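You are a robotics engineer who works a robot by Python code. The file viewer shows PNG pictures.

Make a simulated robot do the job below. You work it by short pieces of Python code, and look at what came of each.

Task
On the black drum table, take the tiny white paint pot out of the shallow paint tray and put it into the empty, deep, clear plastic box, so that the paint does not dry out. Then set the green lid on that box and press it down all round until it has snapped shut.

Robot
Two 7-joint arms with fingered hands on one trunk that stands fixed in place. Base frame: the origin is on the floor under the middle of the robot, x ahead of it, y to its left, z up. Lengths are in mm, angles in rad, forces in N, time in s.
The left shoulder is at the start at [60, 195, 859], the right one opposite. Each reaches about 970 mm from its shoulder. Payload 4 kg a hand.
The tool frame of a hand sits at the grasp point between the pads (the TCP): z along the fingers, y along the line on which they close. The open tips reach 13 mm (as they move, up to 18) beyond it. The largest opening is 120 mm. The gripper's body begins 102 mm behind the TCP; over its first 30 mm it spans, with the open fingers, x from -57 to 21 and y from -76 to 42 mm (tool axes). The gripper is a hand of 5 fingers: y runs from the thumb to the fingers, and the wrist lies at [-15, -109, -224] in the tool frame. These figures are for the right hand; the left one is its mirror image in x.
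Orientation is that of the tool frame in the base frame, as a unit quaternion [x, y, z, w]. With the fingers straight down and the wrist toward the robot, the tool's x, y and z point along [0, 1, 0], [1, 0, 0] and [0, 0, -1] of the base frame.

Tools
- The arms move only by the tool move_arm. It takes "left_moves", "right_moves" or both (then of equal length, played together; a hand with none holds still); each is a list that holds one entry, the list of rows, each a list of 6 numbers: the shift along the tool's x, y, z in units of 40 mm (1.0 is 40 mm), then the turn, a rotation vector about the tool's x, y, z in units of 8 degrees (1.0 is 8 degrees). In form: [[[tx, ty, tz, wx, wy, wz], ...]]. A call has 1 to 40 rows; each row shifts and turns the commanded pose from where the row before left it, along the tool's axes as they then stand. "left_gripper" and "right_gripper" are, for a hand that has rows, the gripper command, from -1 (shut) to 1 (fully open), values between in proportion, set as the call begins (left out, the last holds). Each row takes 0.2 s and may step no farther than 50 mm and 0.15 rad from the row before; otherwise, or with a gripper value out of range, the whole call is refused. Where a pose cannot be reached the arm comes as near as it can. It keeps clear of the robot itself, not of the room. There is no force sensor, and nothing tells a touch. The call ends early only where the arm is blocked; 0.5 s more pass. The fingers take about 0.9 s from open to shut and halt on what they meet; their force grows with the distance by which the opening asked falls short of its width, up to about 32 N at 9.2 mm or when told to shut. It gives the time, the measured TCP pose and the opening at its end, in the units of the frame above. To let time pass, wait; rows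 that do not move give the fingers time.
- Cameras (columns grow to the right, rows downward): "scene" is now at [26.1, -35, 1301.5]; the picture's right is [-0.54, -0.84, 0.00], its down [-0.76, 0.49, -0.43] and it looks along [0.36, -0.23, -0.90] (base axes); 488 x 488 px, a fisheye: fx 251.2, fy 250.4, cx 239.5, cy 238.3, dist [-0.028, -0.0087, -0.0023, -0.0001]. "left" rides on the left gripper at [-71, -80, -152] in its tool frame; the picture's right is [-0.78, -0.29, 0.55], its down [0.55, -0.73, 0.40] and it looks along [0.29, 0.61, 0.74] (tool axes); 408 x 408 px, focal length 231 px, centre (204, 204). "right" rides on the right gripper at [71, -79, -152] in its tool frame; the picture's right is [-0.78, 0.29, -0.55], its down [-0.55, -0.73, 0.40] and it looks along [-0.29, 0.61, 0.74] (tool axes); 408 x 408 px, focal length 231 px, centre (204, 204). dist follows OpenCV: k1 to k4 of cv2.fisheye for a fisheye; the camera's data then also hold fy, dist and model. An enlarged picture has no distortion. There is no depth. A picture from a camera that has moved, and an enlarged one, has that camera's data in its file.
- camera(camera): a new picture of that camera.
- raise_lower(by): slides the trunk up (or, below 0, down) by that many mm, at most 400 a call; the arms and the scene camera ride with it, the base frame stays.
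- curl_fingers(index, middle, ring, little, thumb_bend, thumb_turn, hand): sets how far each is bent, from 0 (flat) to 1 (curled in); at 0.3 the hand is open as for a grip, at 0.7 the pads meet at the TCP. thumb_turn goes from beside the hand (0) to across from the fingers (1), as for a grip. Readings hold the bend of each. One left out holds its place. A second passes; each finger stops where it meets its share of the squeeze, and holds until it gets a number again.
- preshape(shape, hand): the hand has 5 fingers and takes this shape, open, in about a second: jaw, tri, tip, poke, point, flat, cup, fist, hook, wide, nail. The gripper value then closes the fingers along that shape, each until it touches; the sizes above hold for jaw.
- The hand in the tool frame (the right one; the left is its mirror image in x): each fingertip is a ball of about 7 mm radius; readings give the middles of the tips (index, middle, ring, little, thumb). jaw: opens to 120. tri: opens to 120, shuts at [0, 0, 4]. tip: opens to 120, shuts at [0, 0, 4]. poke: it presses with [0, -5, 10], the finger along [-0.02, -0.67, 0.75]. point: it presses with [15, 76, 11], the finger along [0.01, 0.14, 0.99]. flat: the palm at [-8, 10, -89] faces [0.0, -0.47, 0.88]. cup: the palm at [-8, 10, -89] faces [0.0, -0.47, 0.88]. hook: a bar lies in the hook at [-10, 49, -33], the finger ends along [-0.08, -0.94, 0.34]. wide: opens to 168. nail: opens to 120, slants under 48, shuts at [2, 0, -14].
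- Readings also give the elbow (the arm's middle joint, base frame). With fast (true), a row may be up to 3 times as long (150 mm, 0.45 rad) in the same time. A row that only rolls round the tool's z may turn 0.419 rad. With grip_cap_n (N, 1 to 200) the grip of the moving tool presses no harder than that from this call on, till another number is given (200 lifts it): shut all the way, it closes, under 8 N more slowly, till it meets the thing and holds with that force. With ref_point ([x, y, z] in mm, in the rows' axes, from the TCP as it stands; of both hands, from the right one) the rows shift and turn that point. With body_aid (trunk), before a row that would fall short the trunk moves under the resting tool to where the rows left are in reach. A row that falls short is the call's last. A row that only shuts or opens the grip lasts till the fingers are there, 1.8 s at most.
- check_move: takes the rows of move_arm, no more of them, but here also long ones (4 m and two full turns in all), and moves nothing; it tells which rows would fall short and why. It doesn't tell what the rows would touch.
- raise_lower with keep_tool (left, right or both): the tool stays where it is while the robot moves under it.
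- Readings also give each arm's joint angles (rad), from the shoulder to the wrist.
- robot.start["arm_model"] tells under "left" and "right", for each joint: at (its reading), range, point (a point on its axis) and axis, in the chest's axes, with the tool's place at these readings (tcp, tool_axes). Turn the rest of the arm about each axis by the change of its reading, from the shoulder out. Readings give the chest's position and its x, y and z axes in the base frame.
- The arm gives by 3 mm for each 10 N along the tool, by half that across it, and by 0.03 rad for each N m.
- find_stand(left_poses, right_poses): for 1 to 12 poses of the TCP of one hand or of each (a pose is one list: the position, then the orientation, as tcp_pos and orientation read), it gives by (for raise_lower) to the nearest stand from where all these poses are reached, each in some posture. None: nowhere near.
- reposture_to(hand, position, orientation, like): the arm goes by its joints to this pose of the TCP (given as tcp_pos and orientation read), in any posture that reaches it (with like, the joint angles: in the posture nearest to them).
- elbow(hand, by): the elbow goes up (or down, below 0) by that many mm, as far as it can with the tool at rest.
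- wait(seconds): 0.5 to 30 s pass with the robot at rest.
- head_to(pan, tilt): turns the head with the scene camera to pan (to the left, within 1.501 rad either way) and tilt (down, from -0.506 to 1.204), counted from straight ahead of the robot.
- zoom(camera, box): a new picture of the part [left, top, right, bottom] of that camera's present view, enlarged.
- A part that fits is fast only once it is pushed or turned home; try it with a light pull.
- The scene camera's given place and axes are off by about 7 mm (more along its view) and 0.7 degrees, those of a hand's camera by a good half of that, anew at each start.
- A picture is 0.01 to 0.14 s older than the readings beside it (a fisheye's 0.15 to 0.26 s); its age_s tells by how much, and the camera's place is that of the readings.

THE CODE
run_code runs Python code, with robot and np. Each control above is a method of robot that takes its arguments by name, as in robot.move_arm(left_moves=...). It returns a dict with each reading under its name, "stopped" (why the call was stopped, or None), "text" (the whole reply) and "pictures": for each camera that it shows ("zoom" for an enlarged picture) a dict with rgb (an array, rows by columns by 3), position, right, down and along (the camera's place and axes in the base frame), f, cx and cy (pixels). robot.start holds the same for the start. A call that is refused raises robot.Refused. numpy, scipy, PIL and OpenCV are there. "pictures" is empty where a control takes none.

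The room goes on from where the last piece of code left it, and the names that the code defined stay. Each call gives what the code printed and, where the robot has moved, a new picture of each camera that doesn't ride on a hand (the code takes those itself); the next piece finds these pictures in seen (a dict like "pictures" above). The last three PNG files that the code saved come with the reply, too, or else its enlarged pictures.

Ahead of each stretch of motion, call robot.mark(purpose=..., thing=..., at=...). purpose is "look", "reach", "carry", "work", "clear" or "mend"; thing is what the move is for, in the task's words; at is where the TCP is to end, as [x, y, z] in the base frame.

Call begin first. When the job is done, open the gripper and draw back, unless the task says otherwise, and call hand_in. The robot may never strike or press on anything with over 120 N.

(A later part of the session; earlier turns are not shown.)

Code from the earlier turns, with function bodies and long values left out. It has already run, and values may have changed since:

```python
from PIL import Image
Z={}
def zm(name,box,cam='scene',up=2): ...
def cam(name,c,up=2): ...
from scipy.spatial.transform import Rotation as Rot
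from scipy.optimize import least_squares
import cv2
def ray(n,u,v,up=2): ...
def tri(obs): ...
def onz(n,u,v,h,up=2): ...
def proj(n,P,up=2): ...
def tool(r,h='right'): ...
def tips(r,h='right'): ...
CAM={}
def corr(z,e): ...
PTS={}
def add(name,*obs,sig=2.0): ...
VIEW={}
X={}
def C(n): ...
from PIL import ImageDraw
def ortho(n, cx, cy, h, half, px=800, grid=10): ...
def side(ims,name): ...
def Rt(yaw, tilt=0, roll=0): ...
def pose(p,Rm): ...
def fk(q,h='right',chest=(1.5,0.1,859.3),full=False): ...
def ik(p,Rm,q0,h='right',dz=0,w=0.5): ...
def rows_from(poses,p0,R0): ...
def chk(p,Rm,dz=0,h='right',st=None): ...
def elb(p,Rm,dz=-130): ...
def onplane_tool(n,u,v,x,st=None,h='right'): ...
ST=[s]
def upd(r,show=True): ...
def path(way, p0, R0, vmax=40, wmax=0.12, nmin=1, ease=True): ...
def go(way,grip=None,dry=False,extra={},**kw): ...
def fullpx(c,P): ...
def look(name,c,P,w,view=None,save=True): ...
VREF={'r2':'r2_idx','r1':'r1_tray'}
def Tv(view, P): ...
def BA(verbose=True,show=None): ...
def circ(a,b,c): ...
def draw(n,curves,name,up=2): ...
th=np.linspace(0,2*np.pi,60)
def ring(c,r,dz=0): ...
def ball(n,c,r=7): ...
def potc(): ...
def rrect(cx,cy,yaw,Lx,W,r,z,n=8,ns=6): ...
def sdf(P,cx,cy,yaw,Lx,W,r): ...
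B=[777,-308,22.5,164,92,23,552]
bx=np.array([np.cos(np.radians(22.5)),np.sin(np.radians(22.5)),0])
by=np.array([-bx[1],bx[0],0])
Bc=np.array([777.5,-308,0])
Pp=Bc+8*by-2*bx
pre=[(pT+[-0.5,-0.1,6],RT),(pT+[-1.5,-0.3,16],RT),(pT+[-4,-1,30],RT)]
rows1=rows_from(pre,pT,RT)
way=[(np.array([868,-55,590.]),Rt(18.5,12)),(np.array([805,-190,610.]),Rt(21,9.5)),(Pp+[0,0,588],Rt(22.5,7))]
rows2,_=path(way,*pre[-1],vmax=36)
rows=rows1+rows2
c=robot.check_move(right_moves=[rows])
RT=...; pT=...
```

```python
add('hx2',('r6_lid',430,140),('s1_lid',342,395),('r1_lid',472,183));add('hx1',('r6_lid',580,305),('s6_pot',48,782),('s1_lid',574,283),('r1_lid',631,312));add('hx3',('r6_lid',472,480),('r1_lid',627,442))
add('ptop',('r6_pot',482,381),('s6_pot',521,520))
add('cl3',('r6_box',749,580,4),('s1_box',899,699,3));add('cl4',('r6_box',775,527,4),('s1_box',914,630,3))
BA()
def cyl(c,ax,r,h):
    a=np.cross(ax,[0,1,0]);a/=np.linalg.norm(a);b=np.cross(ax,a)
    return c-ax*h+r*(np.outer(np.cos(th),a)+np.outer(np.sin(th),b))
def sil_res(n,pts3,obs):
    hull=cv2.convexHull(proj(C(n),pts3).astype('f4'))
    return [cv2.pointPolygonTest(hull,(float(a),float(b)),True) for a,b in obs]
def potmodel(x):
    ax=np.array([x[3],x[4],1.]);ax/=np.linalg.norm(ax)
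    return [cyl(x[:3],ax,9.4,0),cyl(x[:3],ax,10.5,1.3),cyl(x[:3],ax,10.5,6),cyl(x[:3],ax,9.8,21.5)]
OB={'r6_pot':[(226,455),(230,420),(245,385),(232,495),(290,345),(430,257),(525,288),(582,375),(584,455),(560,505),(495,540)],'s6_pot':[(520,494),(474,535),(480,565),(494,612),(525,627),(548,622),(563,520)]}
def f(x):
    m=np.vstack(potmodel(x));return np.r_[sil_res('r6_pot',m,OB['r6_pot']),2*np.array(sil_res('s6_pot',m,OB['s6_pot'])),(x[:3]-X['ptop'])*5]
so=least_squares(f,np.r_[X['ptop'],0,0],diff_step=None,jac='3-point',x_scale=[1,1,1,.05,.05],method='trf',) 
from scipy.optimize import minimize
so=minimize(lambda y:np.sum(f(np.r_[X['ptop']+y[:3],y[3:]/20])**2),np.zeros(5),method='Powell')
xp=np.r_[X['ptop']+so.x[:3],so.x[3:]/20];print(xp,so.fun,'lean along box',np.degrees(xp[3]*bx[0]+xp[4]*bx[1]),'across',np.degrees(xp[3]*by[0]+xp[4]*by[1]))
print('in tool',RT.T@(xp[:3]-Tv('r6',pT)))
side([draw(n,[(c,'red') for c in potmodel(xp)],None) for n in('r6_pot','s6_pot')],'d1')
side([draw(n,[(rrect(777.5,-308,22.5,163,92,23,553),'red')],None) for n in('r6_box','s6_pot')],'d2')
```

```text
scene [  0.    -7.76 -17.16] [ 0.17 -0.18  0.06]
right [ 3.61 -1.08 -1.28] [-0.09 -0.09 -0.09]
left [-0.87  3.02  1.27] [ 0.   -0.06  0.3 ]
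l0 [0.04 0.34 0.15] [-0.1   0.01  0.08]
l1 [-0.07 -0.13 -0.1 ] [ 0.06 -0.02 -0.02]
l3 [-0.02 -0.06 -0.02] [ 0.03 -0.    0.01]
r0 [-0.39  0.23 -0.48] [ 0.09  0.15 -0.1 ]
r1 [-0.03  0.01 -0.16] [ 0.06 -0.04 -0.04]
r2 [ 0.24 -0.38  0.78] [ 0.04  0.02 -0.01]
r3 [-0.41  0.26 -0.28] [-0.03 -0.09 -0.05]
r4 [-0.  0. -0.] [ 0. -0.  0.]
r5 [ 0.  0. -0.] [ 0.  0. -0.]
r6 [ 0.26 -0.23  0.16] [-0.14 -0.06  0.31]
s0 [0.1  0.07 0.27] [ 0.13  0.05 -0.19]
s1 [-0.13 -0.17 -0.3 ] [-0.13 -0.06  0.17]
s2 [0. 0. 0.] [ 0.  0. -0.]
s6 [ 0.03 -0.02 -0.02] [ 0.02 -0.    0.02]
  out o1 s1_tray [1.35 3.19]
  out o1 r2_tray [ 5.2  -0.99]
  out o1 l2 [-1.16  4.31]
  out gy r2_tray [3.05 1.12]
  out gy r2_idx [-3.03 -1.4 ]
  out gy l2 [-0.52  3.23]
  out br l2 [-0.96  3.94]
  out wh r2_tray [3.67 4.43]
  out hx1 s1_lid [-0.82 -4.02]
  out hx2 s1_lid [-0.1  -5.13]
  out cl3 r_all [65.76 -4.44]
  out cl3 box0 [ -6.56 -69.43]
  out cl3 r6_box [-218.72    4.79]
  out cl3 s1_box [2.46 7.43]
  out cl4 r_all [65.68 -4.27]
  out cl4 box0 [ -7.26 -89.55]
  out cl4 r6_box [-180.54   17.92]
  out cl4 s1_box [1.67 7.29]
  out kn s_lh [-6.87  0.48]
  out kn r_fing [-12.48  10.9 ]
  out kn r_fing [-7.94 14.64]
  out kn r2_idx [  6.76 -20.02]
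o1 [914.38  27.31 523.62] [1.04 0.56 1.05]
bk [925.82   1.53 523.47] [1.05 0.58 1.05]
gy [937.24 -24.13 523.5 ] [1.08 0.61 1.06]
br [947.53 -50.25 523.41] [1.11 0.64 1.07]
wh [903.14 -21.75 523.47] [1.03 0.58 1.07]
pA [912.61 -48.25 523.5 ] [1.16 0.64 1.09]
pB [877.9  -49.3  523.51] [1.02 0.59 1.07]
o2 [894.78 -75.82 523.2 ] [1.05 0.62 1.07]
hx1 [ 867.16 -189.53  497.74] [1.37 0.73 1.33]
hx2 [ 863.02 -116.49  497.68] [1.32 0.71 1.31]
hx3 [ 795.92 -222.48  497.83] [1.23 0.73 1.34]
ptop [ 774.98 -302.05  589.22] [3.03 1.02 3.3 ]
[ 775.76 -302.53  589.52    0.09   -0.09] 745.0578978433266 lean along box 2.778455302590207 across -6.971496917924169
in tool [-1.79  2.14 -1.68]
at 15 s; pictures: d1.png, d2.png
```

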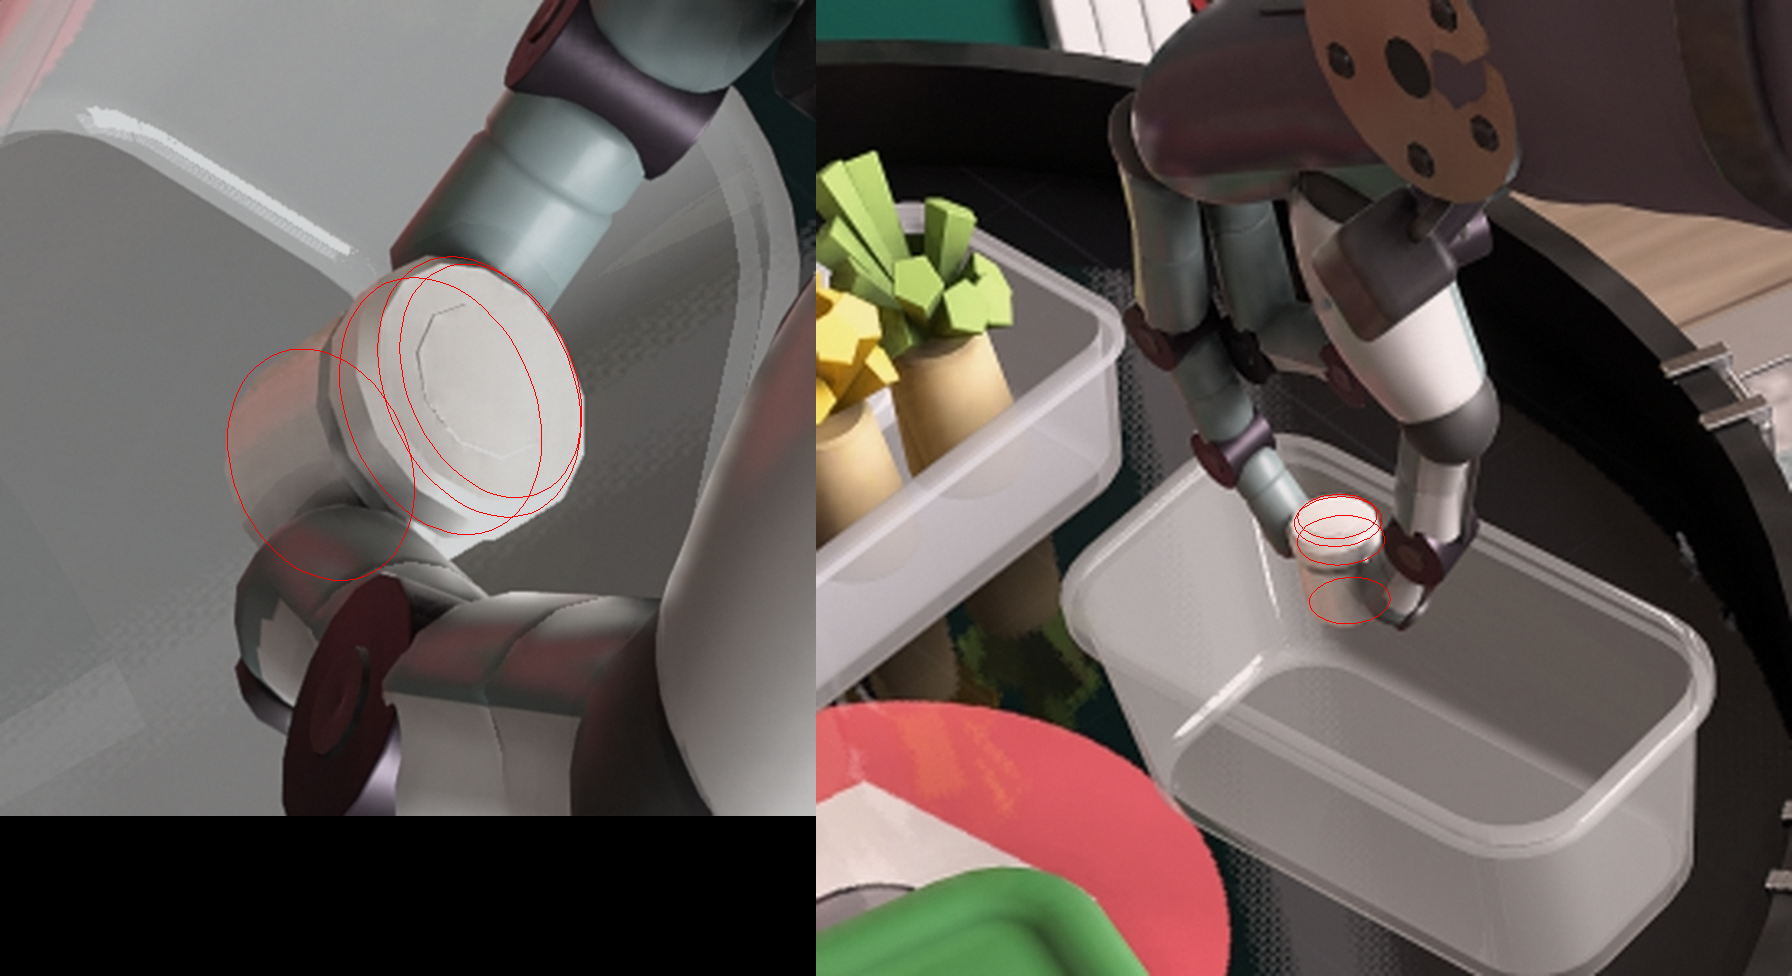

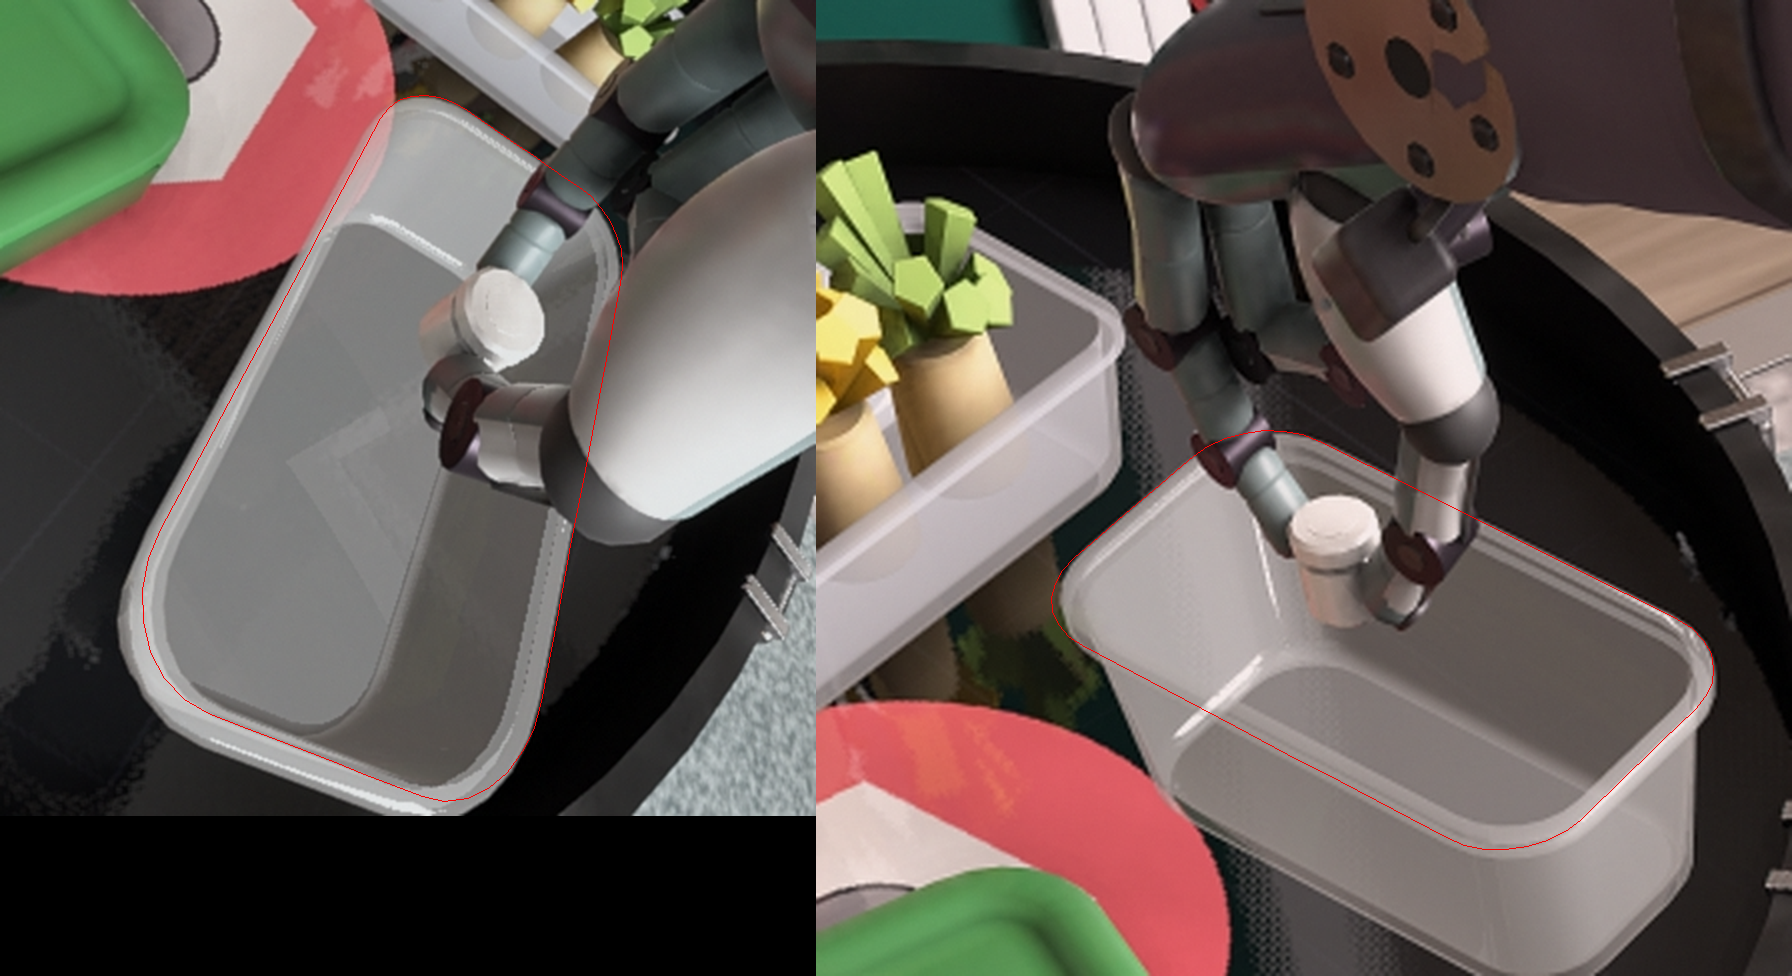

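```python
for k in('cl3','cl4'):
    PTS[k]=[o for o in PTS[k] if o[0]!='r6_box'];X.pop(k)
BA()
def hullres(uv,obs):
    from scipy.spatial import ConvexHull
    eq=ConvexHull(uv).equations
    return (np.array(obs,float)@eq[:,:2].T+eq[:,2]).max(1)
def f(x):
    m=np.vstack(potmodel(x));return np.r_[hullres(proj(C('r6_pot'),m),OB['r6_pot'])/3,hullres(proj(C('s6_pot'),m),OB['s6_pot'])/2,(proj(C('r6_pot'),x[:3])[0]-(482,381))/3]
so=least_squares(f,np.r_[X['ptop'],0,0],x_scale=[1,1,1,.05,.05]);xp=so.x
print(xp,so.cost,'lean along box',np.degrees(xp[3]*bx[0]+xp[4]*bx[1]),'across',np.degrees(xp[3]*by[0]+xp[4]*by[1]))
print('in tool',RT.T@(xp[:3]-Tv('r6',pT)))
BO={'box0':[(204,437),(215,400),(260,356),(320,303),(385,279),(440,289),(550,346),(700,424),(762,462),(782,510),(770,550),(220,478)],
 'r_box':[(335,67),(290,83),(268,125),(400,84),(500,130),(570,170),(615,225),(625,280),(628,450),(632,650),(615,705),(560,732),(240,545),(255,598),(320,665),(500,722)],
 's1_box':[(189,415),(205,378),(270,317),(335,266),(395,252),(450,263),(600,335),(790,428),(835,458),(846,495),(832,535),(210,460)],
 'r6_box':[(119,615),(135,560),(200,437),(290,265),(425,98),(470,113),(530,155),(618,260),(560,590),(535,715),(500,785),(150,695),(200,740),(300,782),(380,812)],
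 's6_pot':[(245,600),(260,565),(330,502),(480,434),(700,528),(850,606),(890,645),(900,685),(885,722),(265,645)]}
def rimpts(x):
    # rim as a small round bead
    out=[]
    for a in np.linspace(-np.pi/2,np.pi/2,7):
        o=1.5*(np.cos(a)-1);out.append(rrect(x[0],x[1],x[2],x[3]+2*o,x[4]+2*o,x[5]+o,x[6]+1.5*np.sin(a),n=10,ns=0))
    return np.vstack(out)
def fb(x):return np.concatenate([hullres(proj(C(n),rimpts(x)),BO[n]) for n in BO])
sb=least_squares(fb,[777,-308,22.5,163,92,23,553],loss='soft_l1',f_scale=3);B=sb.x;print(B,np.abs(sb.fun).mean());print(sb.fun.round(0))
side([draw(n,[(c,'red') for c in potmodel(xp)],None) for n in('r6_pot','s6_pot')],'d1')
side([draw(n,[(rrect(*B),'red')],None) for n in('r6_box','s6_pot')],'d2')
```

```text
scene [ -0.75  -6.96 -16.92] [ 0.3  -0.07 -0.11]
right [ 3.47 -0.95 -1.29] [-0.06 -0.07 -0.14]
left [-0.83  3.06  1.34] [ 0.01 -0.05  0.31]
l0 [0.03 0.34 0.16] [-0.09  0.    0.09]
l1 [-0.06 -0.12 -0.09] [ 0.06 -0.01 -0.02]
l3 [-0.01 -0.06 -0.02] [ 0.03 -0.    0.  ]
r0 [-0.27  0.11 -0.49] [-0.02  0.02  0.08]
r1 [ 0.01  0.01 -0.14] [ 0.06 -0.02 -0.04]
r2 [ 0.17 -0.32  0.72] [ 0.03  0.   -0.01]
r3 [-0.47  0.33 -0.31] [-0.05 -0.1  -0.05]
r4 [-0. -0. -0.] [-0. -0.  0.]
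r5 [ 0. -0.  0.] [0. 0. 0.]
r6 [ 0.16 -0.24  0.16] [0.02 0.05 0.01]
s0 [-0.01 -0.14 -0.08] [ 0.01 -0.03  0.02]
s1 [-0.04  0.03  0.05] [ 0.    0.02 -0.05]
s2 [-0. -0. -0.] [ 0. -0. -0.]
s6 [ 0.03 -0.01 -0.02] [ 0.01 -0.    0.02]
  out o1 r2_tray [ 5.25 -1.11]
  out o1 l2 [-1.08  4.34]
  out gy r2_tray [3.04 1.17]
  out gy r2_idx [-3.05 -1.31]
  out gy l2 [-0.55  3.22]
  out br l2 [-1.01  3.88]
  out wh r2_tray [3.65 4.42]
  out kn s_lh [-6.3  0.6]
  out kn r_fing [-12.18  10.76]
  out kn r_fing [-7.82 14.75]
  out kn r2_idx [  6.97 -20.47]
o1 [914.2   27.27 523.52] [1.03 0.56 1.03]
bk [925.64   1.49 523.37] [1.04 0.57 1.04]
gy [937.07 -24.16 523.4 ] [1.07 0.61 1.05]
br [947.36 -50.28 523.32] [1.1  0.64 1.06]
wh [902.95 -21.78 523.4 ] [1.02 0.57 1.06]
pA [912.47 -48.27 523.42] [1.15 0.64 1.08]
pB [877.73 -49.33 523.45] [1.01 0.59 1.06]
o2 [894.63 -75.84 523.16] [1.04 0.62 1.06]
hx1 [ 867.4  -189.58  497.83] [1.34 0.72 1.3 ]
hx2 [ 862.86 -116.55  497.75] [1.3  0.7  1.28]
hx3 [ 795.96 -222.53  497.83] [1.19 0.72 1.31]
ptop [ 775.44 -302.    589.65] [2.92 0.99 3.2 ]
[ 775.07 -302.22  590.74    0.05   -0.07] 35.3272592529227 lean along box 0.9380419649904327 across -4.886397276297452
in tool [-1.08  1.23 -2.6 ]
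[ 773.69 -307.54   22.57  164.39   92.43   27.14  555.79] 1.6204169535936899
[-1.  0.  1. -0.  1.  1.  2.  3.  1. -3. -1.  1.  1. -1.  1.  2.  1.  0.  1. -2. -2. -1. -0.  0. -3.  1.  4.  2.  1. -0.  3.  3. -0. -4. -2. -1.  2. -0. -0.
 -1.  9.  1. -2.  2.  0.  0. -0. -1. -1. -1.  0. -1. -2. -0. -1. -2. -5. -4.  1.  8.  5. -1.  1.  3. -0.]
at 15 s; pictures: d1.png, d2.png
```

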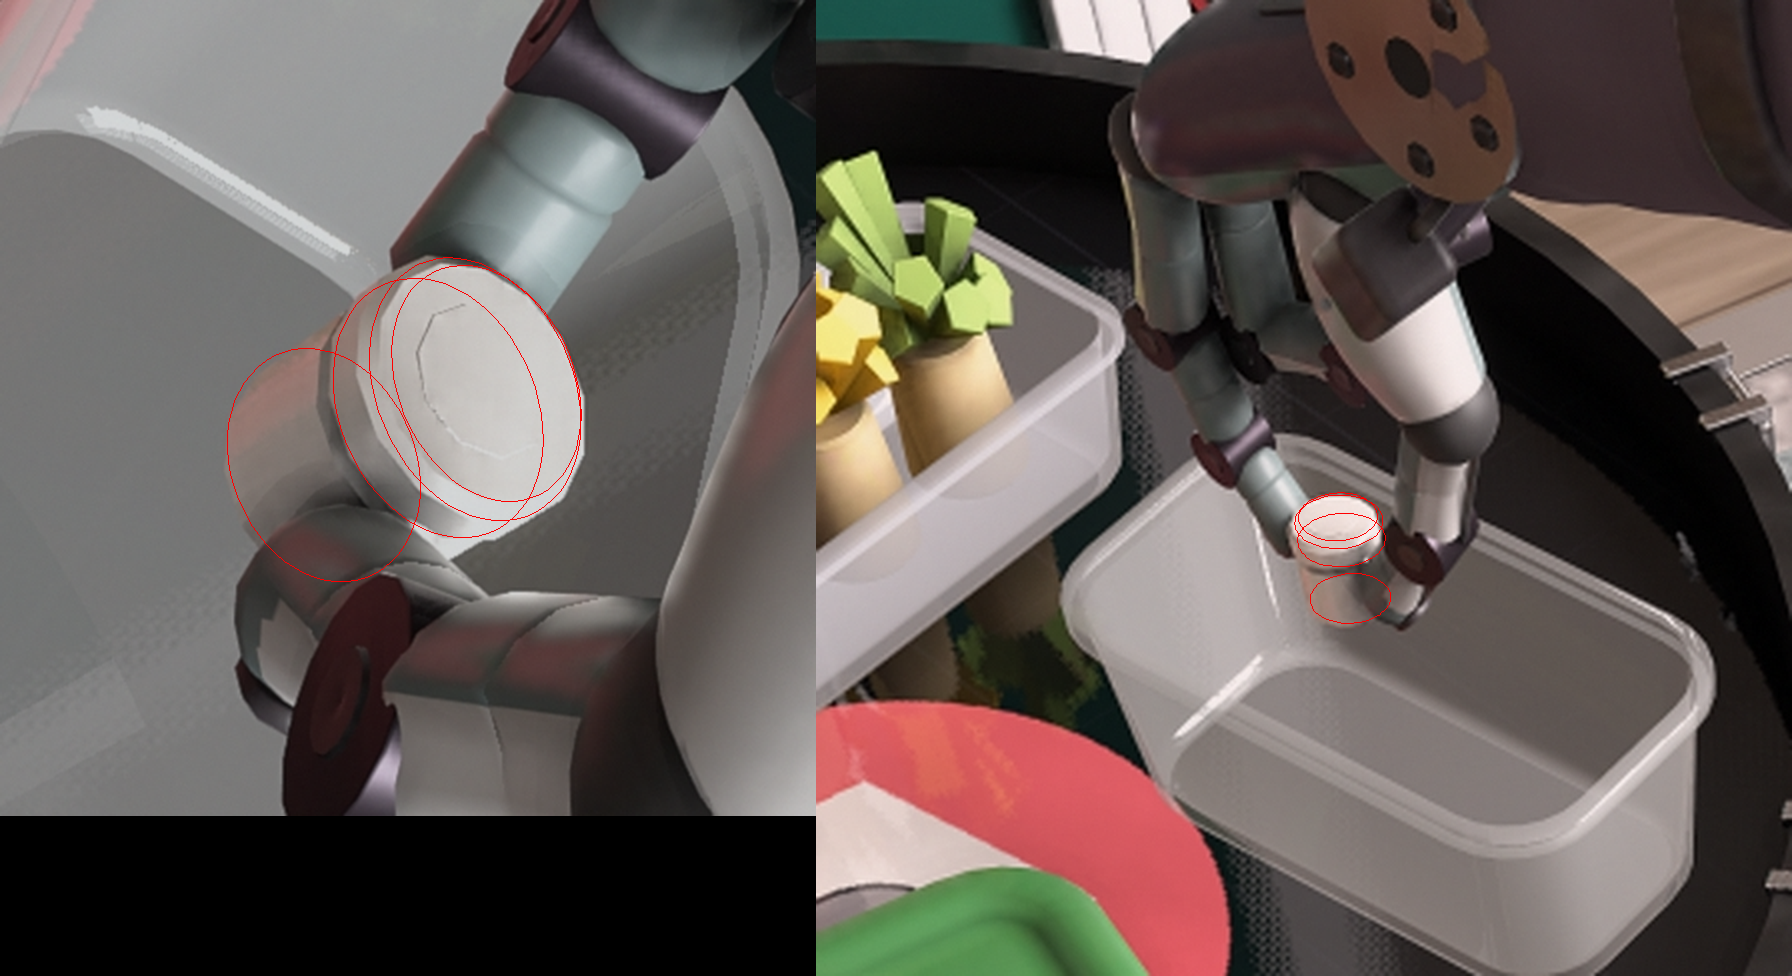

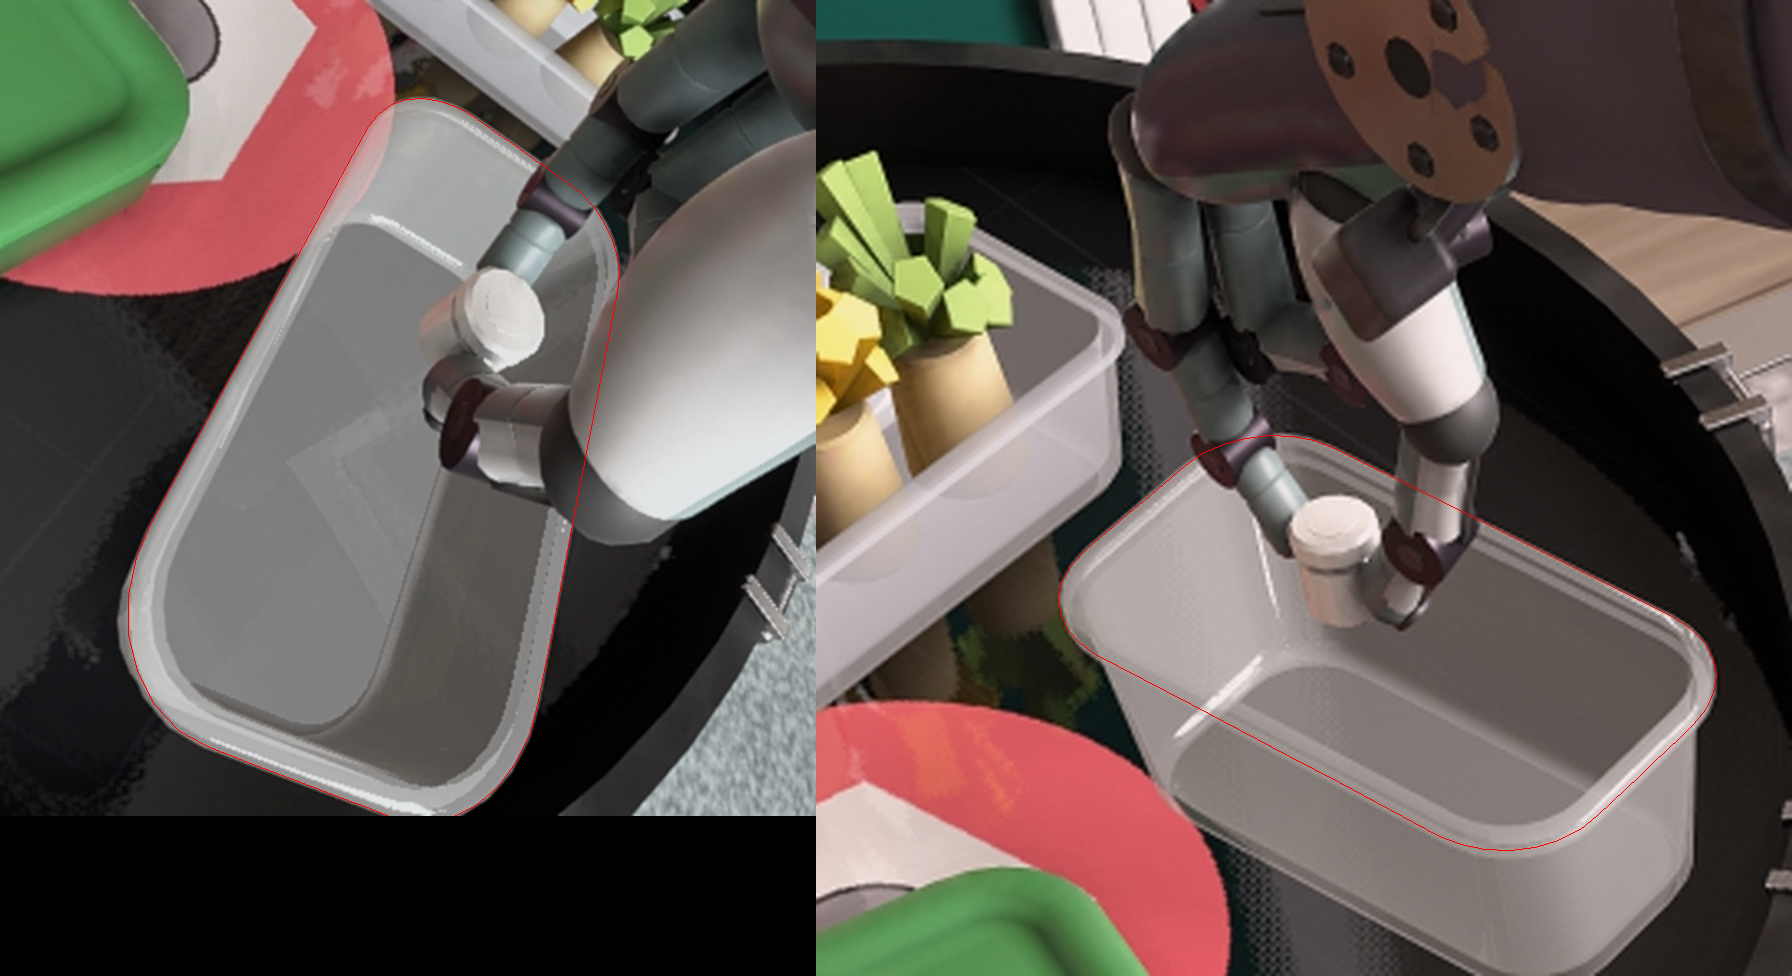

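```python
bx=np.array([np.cos(np.radians(B[2])),np.sin(np.radians(B[2])),0]);by=np.array([-bx[1],bx[0],0]);Bc=np.array([B[0],B[1],0])
Pp=Bc+10*by
robot.mark(purpose='carry',thing='white paint pot',at=[float(Pp[0]),float(Pp[1]),521])
go([(Pp+[0,0,555],Rt(22.6,7,-2)),(Pp+[0,0,521],Rt(22.6,7,-2.5))],vmax=15)
pT,RT=tool(ST[-1])
look('r7','right',pT,170,'r7');VREF['r7']='r7';look('s7','scene',pT+[0,0,15],44,'s6')
side([draw(n,[(rrect(*B),'red'),(ring([pT[0],pT[1],502],10),'yellow')],None) for n in('r7','s7')],'d1')
```

```text
t 16.4 stop None tcp [ 769.  -297.4  521.1] yaw 22.16 tilt 7.06 roll 2.30 open 17.2 q [0.611, 0.862, 0.646, 1.52, -1.155, 0.305, 0.162] chest [1.0, -0.2, 730.5]
  tips [[-0.1, 15.7, 4.7], [-8.4, -3.9, -70.5], [-23.4, -6.1, -78.8], [-37.8, -6.9, -83.8], [0.0, -16.7, 2.8]] bend [0.65, 1.0, 1.0, 1.0, 0.63, 1.0]
at 16 s; pictures: scene, r7.png, s7.png, d1.png
```

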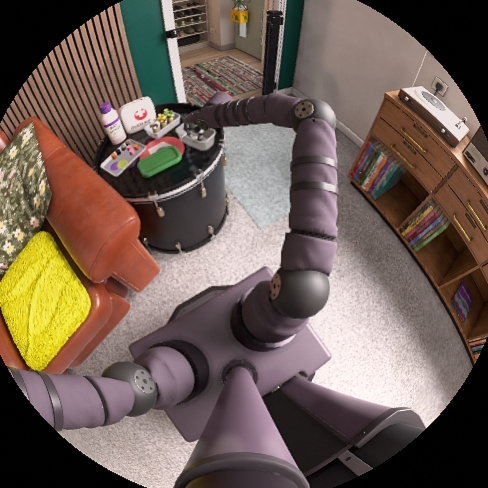

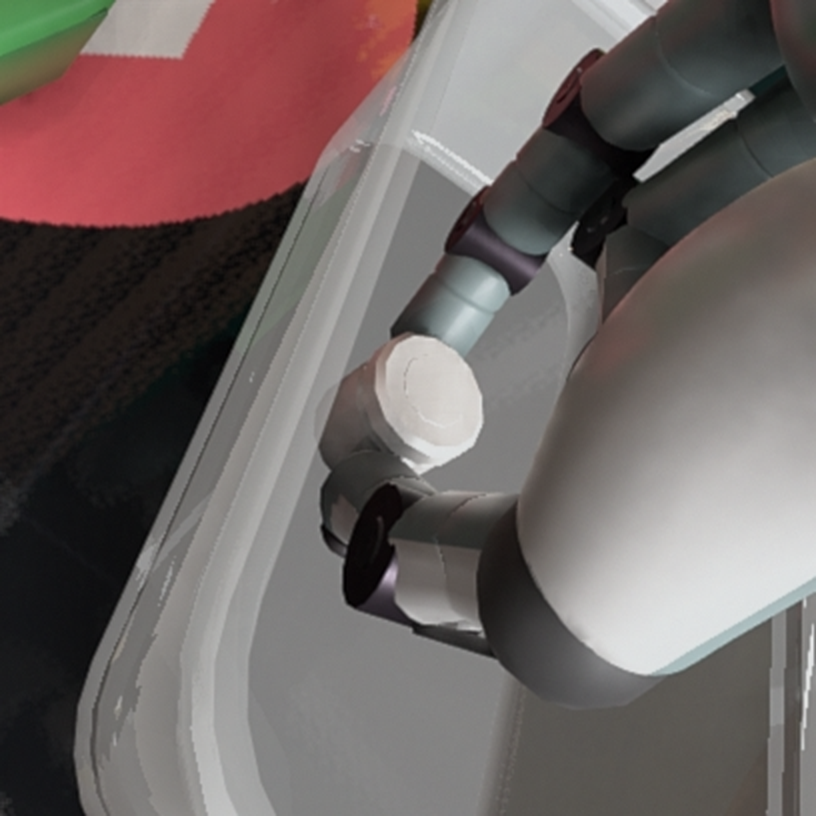

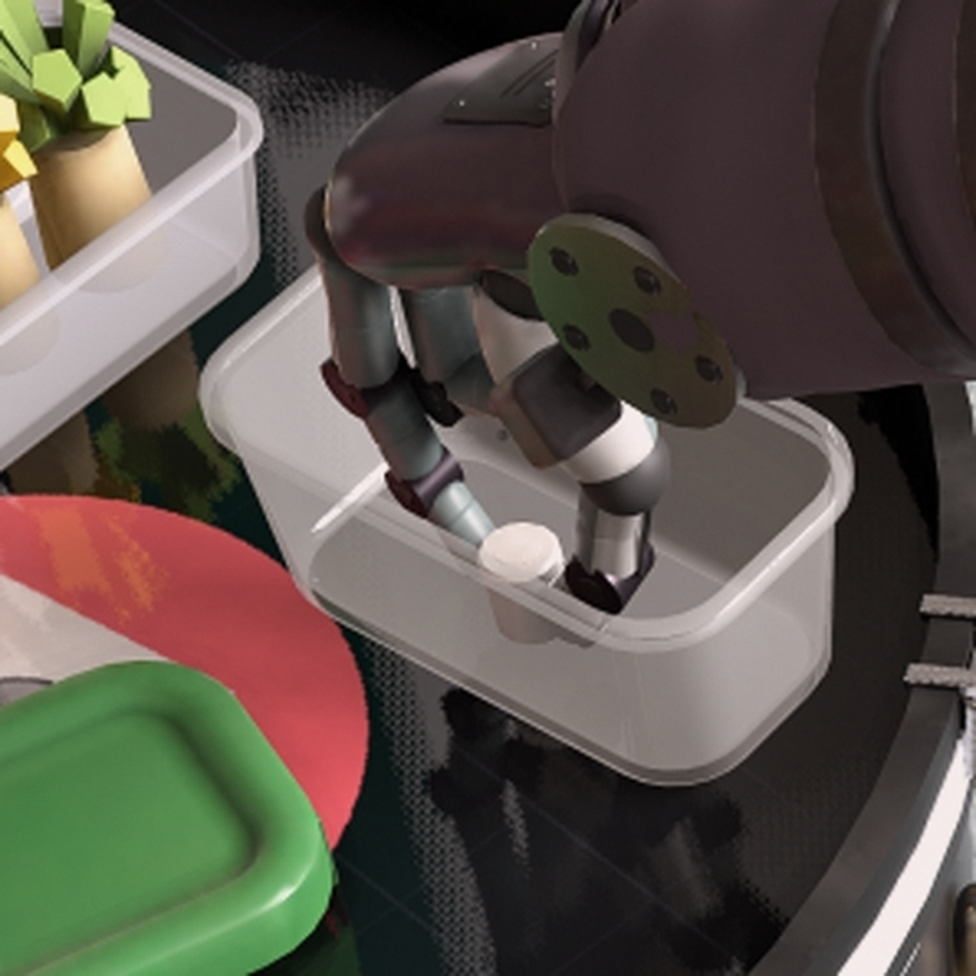

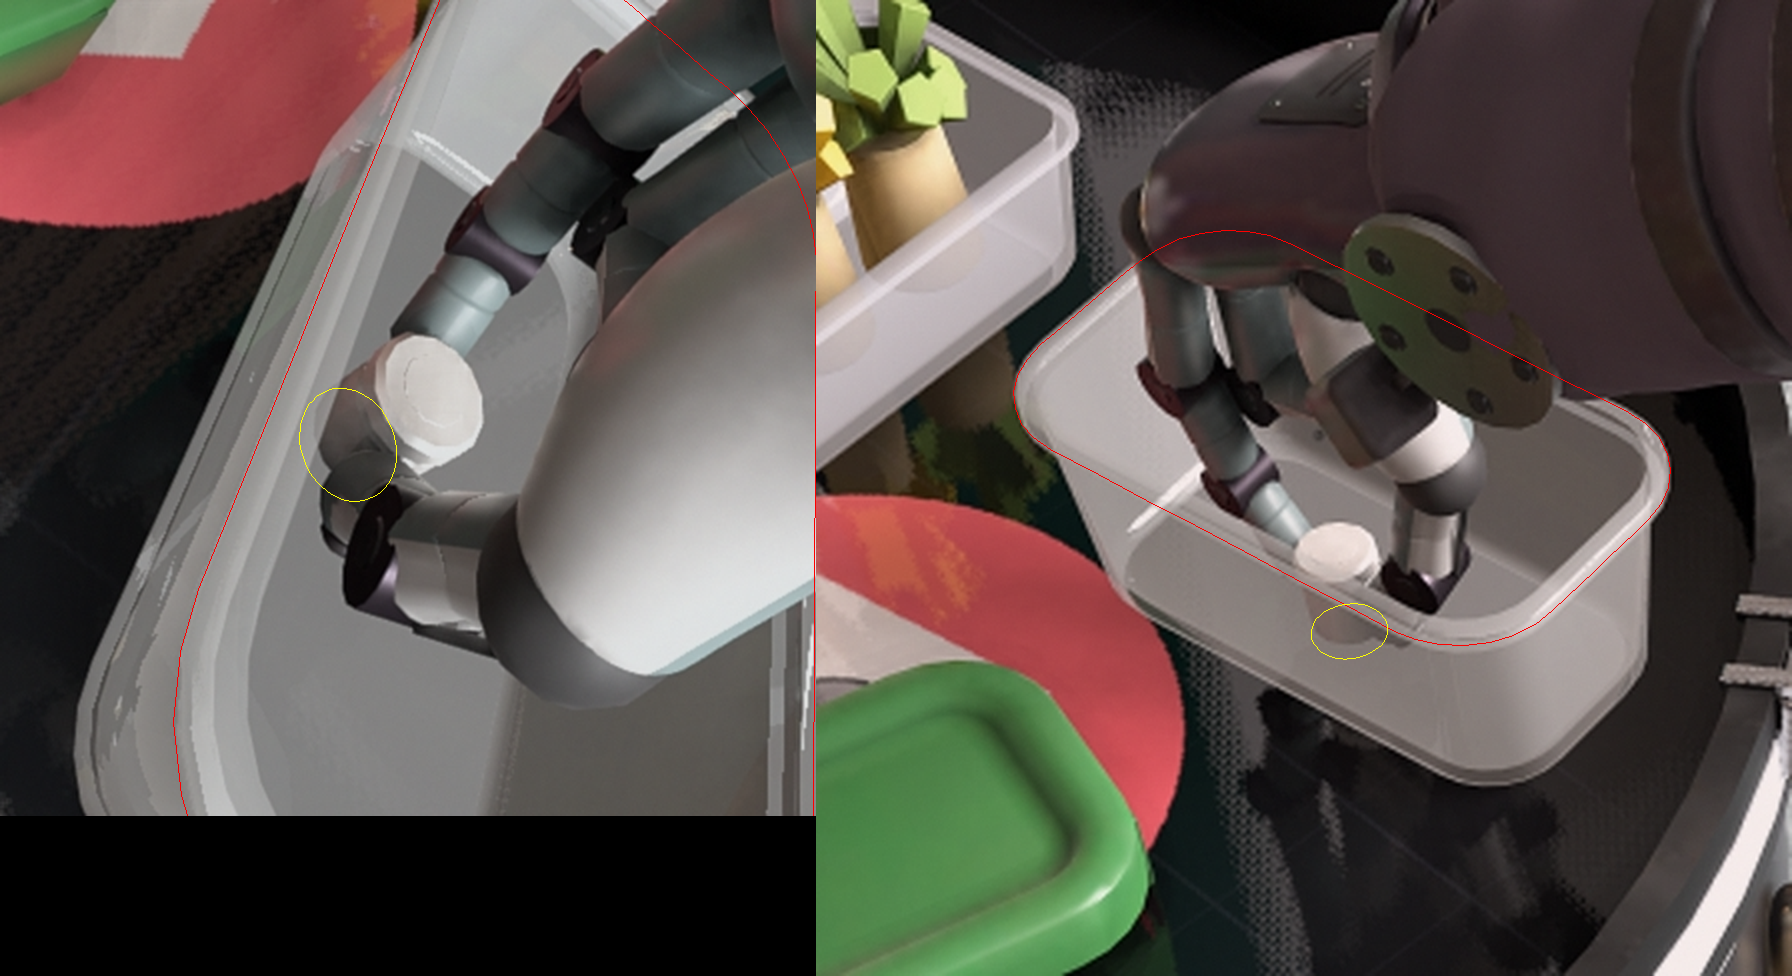

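```python
def green(n):
    a=Z[n]['rgb'].astype(float);a=cv2.resize(a,None,fx=2,fy=2,interpolation=cv2.INTER_CUBIC)
    m=((a[...,1]-np.maximum(a[...,0],a[...,2])>18)&(a[...,1]>62)).astype('u1')
    m=cv2.morphologyEx(m,cv2.MORPH_CLOSE,np.ones((5,5)));m=cv2.morphologyEx(m,cv2.MORPH_OPEN,np.ones((7,7)))
    c=max(cv2.findContours(m,cv2.RETR_EXTERNAL,cv2.CHAIN_APPROX_NONE)[0],key=cv2.contourArea)[:,0,:].astype(float)+0.5
    N=a.shape[0];c=c[(c.min(1)>4)&(c.max(1)<N-4)]
    return c[::12]
def lidloc(g):
    Lx,W,r,H,e=g   # skirt bottom at 0, top at H, edge radius e
    out=[rrect(0,0,0,Lx,W,r,0,n=9,ns=0)]
    for a in np.linspace(0,np.pi/2,6):
        o=e*(np.cos(a)-1);out.append(rrect(0,0,0,Lx+2*o,W+2*o,r+o,H-e+e*np.sin(a),n=9,ns=0))
    return out
def lidw(g,x):
    Rm=Rot.from_euler('z',x[3],degrees=True).as_matrix()
    if len(x)>4:Rm=Rm@Rot.from_euler('xy',x[4:6],degrees=True).as_matrix()
    return [c@Rm.T+x[:3] for c in lidloc(g)]
LV=['lid0','r_lid','s1_lid','r1_lid','r6_lid','r6']
LO={n:green(n) for n in LV}
def fl(y):
    m=np.vstack(lidw(y[:5],y[5:]));return np.concatenate([hullres(proj(C(n),m),LO[n]) for n in LV])
sl=least_squares(fl,[172,99,30,16,6,755,-131,500,90],loss='cauchy',f_scale=2);print(sl.x,np.median(np.abs(sl.fun)))
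G=sl.x[:5];L0=sl.x[5:]
def dl(n,x,pts=None):
    c=lidw(G,x);im=draw(n,[(c[0],'red'),(c[1],'yellow'),(c[-1],'cyan')],None)
    if pts is not None:
        d=ImageDraw.Draw(im)
        for a,b in pts:d.ellipse([a-1,b-1,a+1,b+1],fill='magenta')
    return im
side([dl(n,L0,LO[n]) for n in('s1_lid','r1_lid')],'d1');side([dl(n,L0,LO[n]) for n in('r_lid','r6_lid')],'d2')
```

```text
[ 168.53   96.98   28.1    15.98    1.51  745.96 -130.74  507.61   90.03] 0.8513060825874277
at 16 s; pictures: d1.png, d2.png
```

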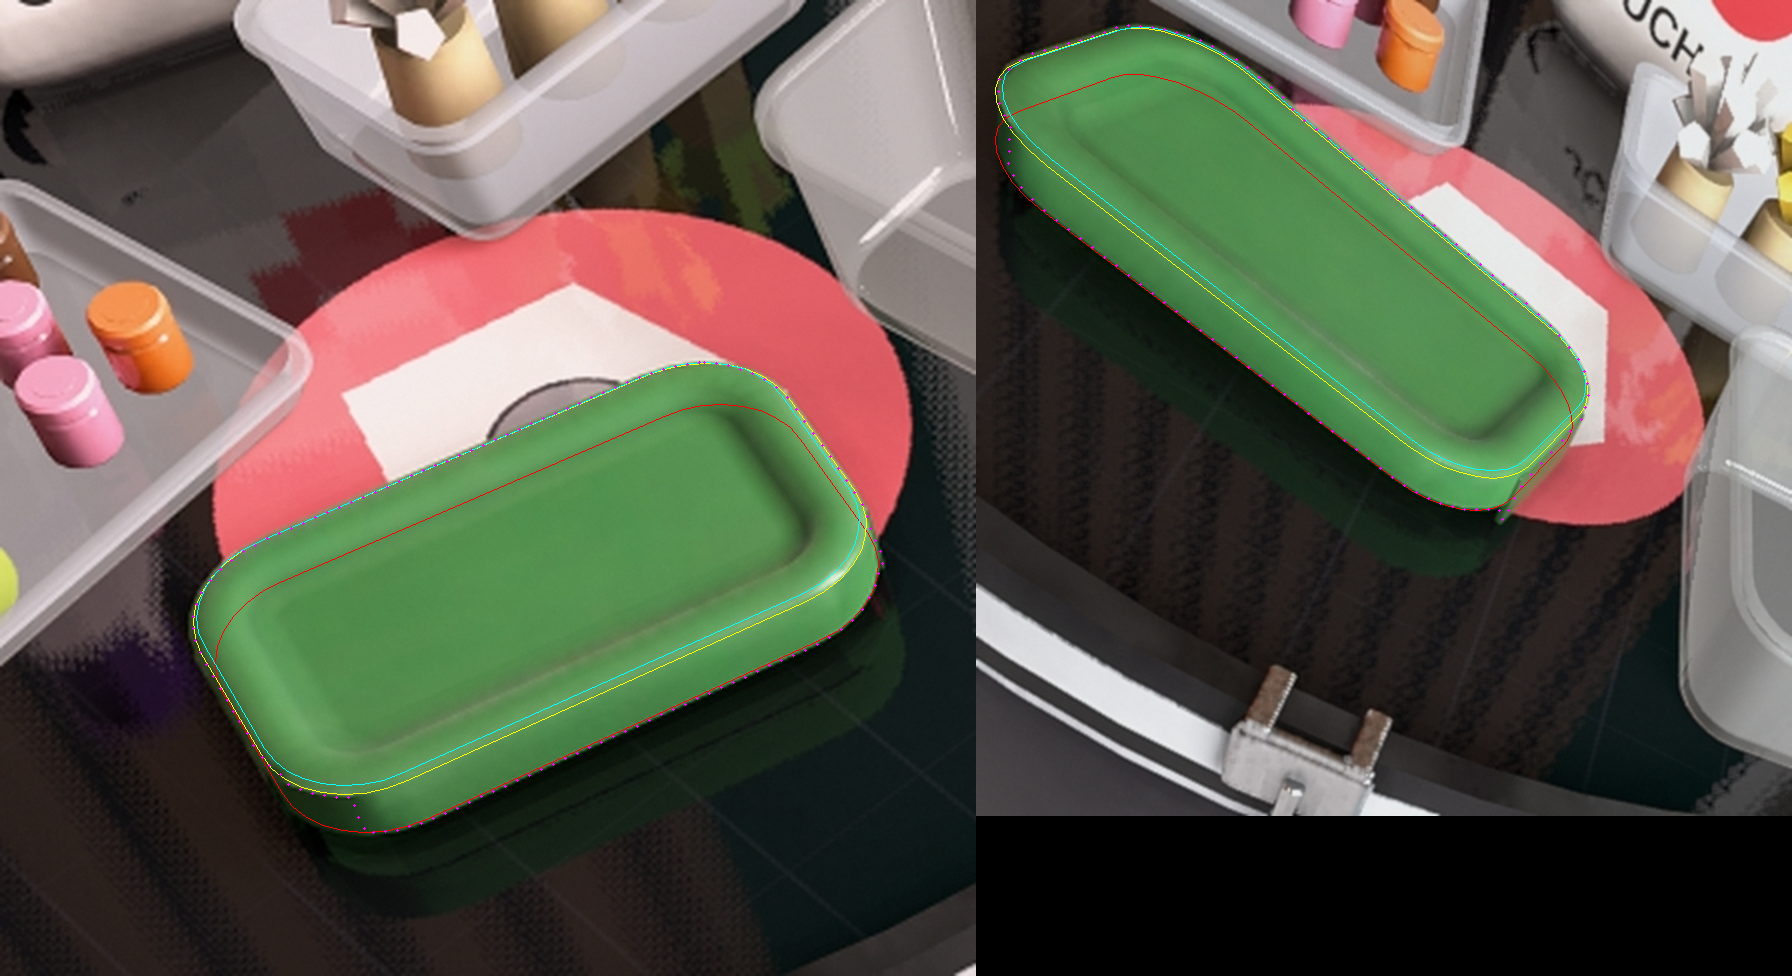

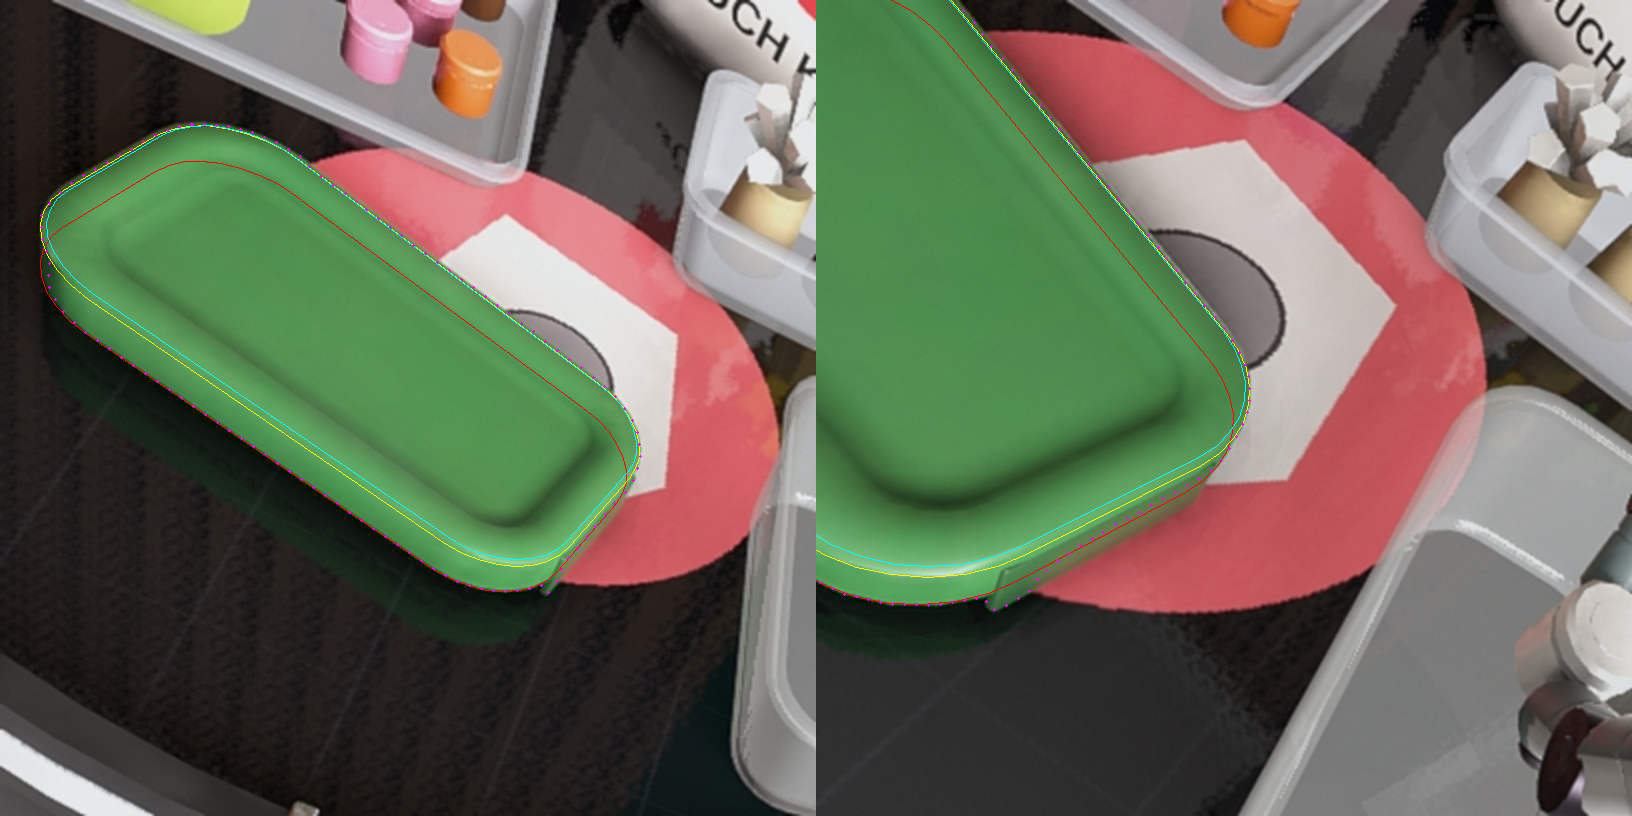

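```python
print('tab low',tri([(C('r6_lid'),175,610),(C('r_lid'),546,596),(C('r1_lid'),523,522)]))
print('tab top',tri([(C('r6_lid'),187,570),(C('r_lid'),560,562),(C('r1_lid'),542,480)]))
def bright(n,g=2.2):
    a=Z[n]['rgb'].astype(float)/255;im=Image.fromarray((a**(1/g)*255).astype('u1'));return im.resize((im.width*2,im.height*2),Image.LANCZOS)
def over(im,n,curves):
    d=ImageDraw.Draw(im)
    for P,col in curves:d.line([tuple(a) for a in proj(C(n),P)],fill=col)
    return im
c=lidw(G,L0);mir=lambda P:P*[1,1,-1]+[0,0,2*497.8]
side([over(bright(n),n,[(c[0],'red'),(mir(c[0])[18:36],'red'),(mir(c[1])[18:36],'yellow'),(mir(c[0])[9:20],'red'),(mir(c[1])[9:20],'yellow')]) for n in('s1_lid','r1_lid')],'d1')
side([bright(n) for n in('s1_lid','r1_lid')],'d2')
```

```text
tab low (array([ 720.75, -215.73,  499.49]), array([0.1 , 0.43, 0.37]))
tab top (array([ 721.55, -214.86,  518.05]), array([0.4 , 0.52, 0.15]))
at 16 s; pictures: d1.png, d2.png
```

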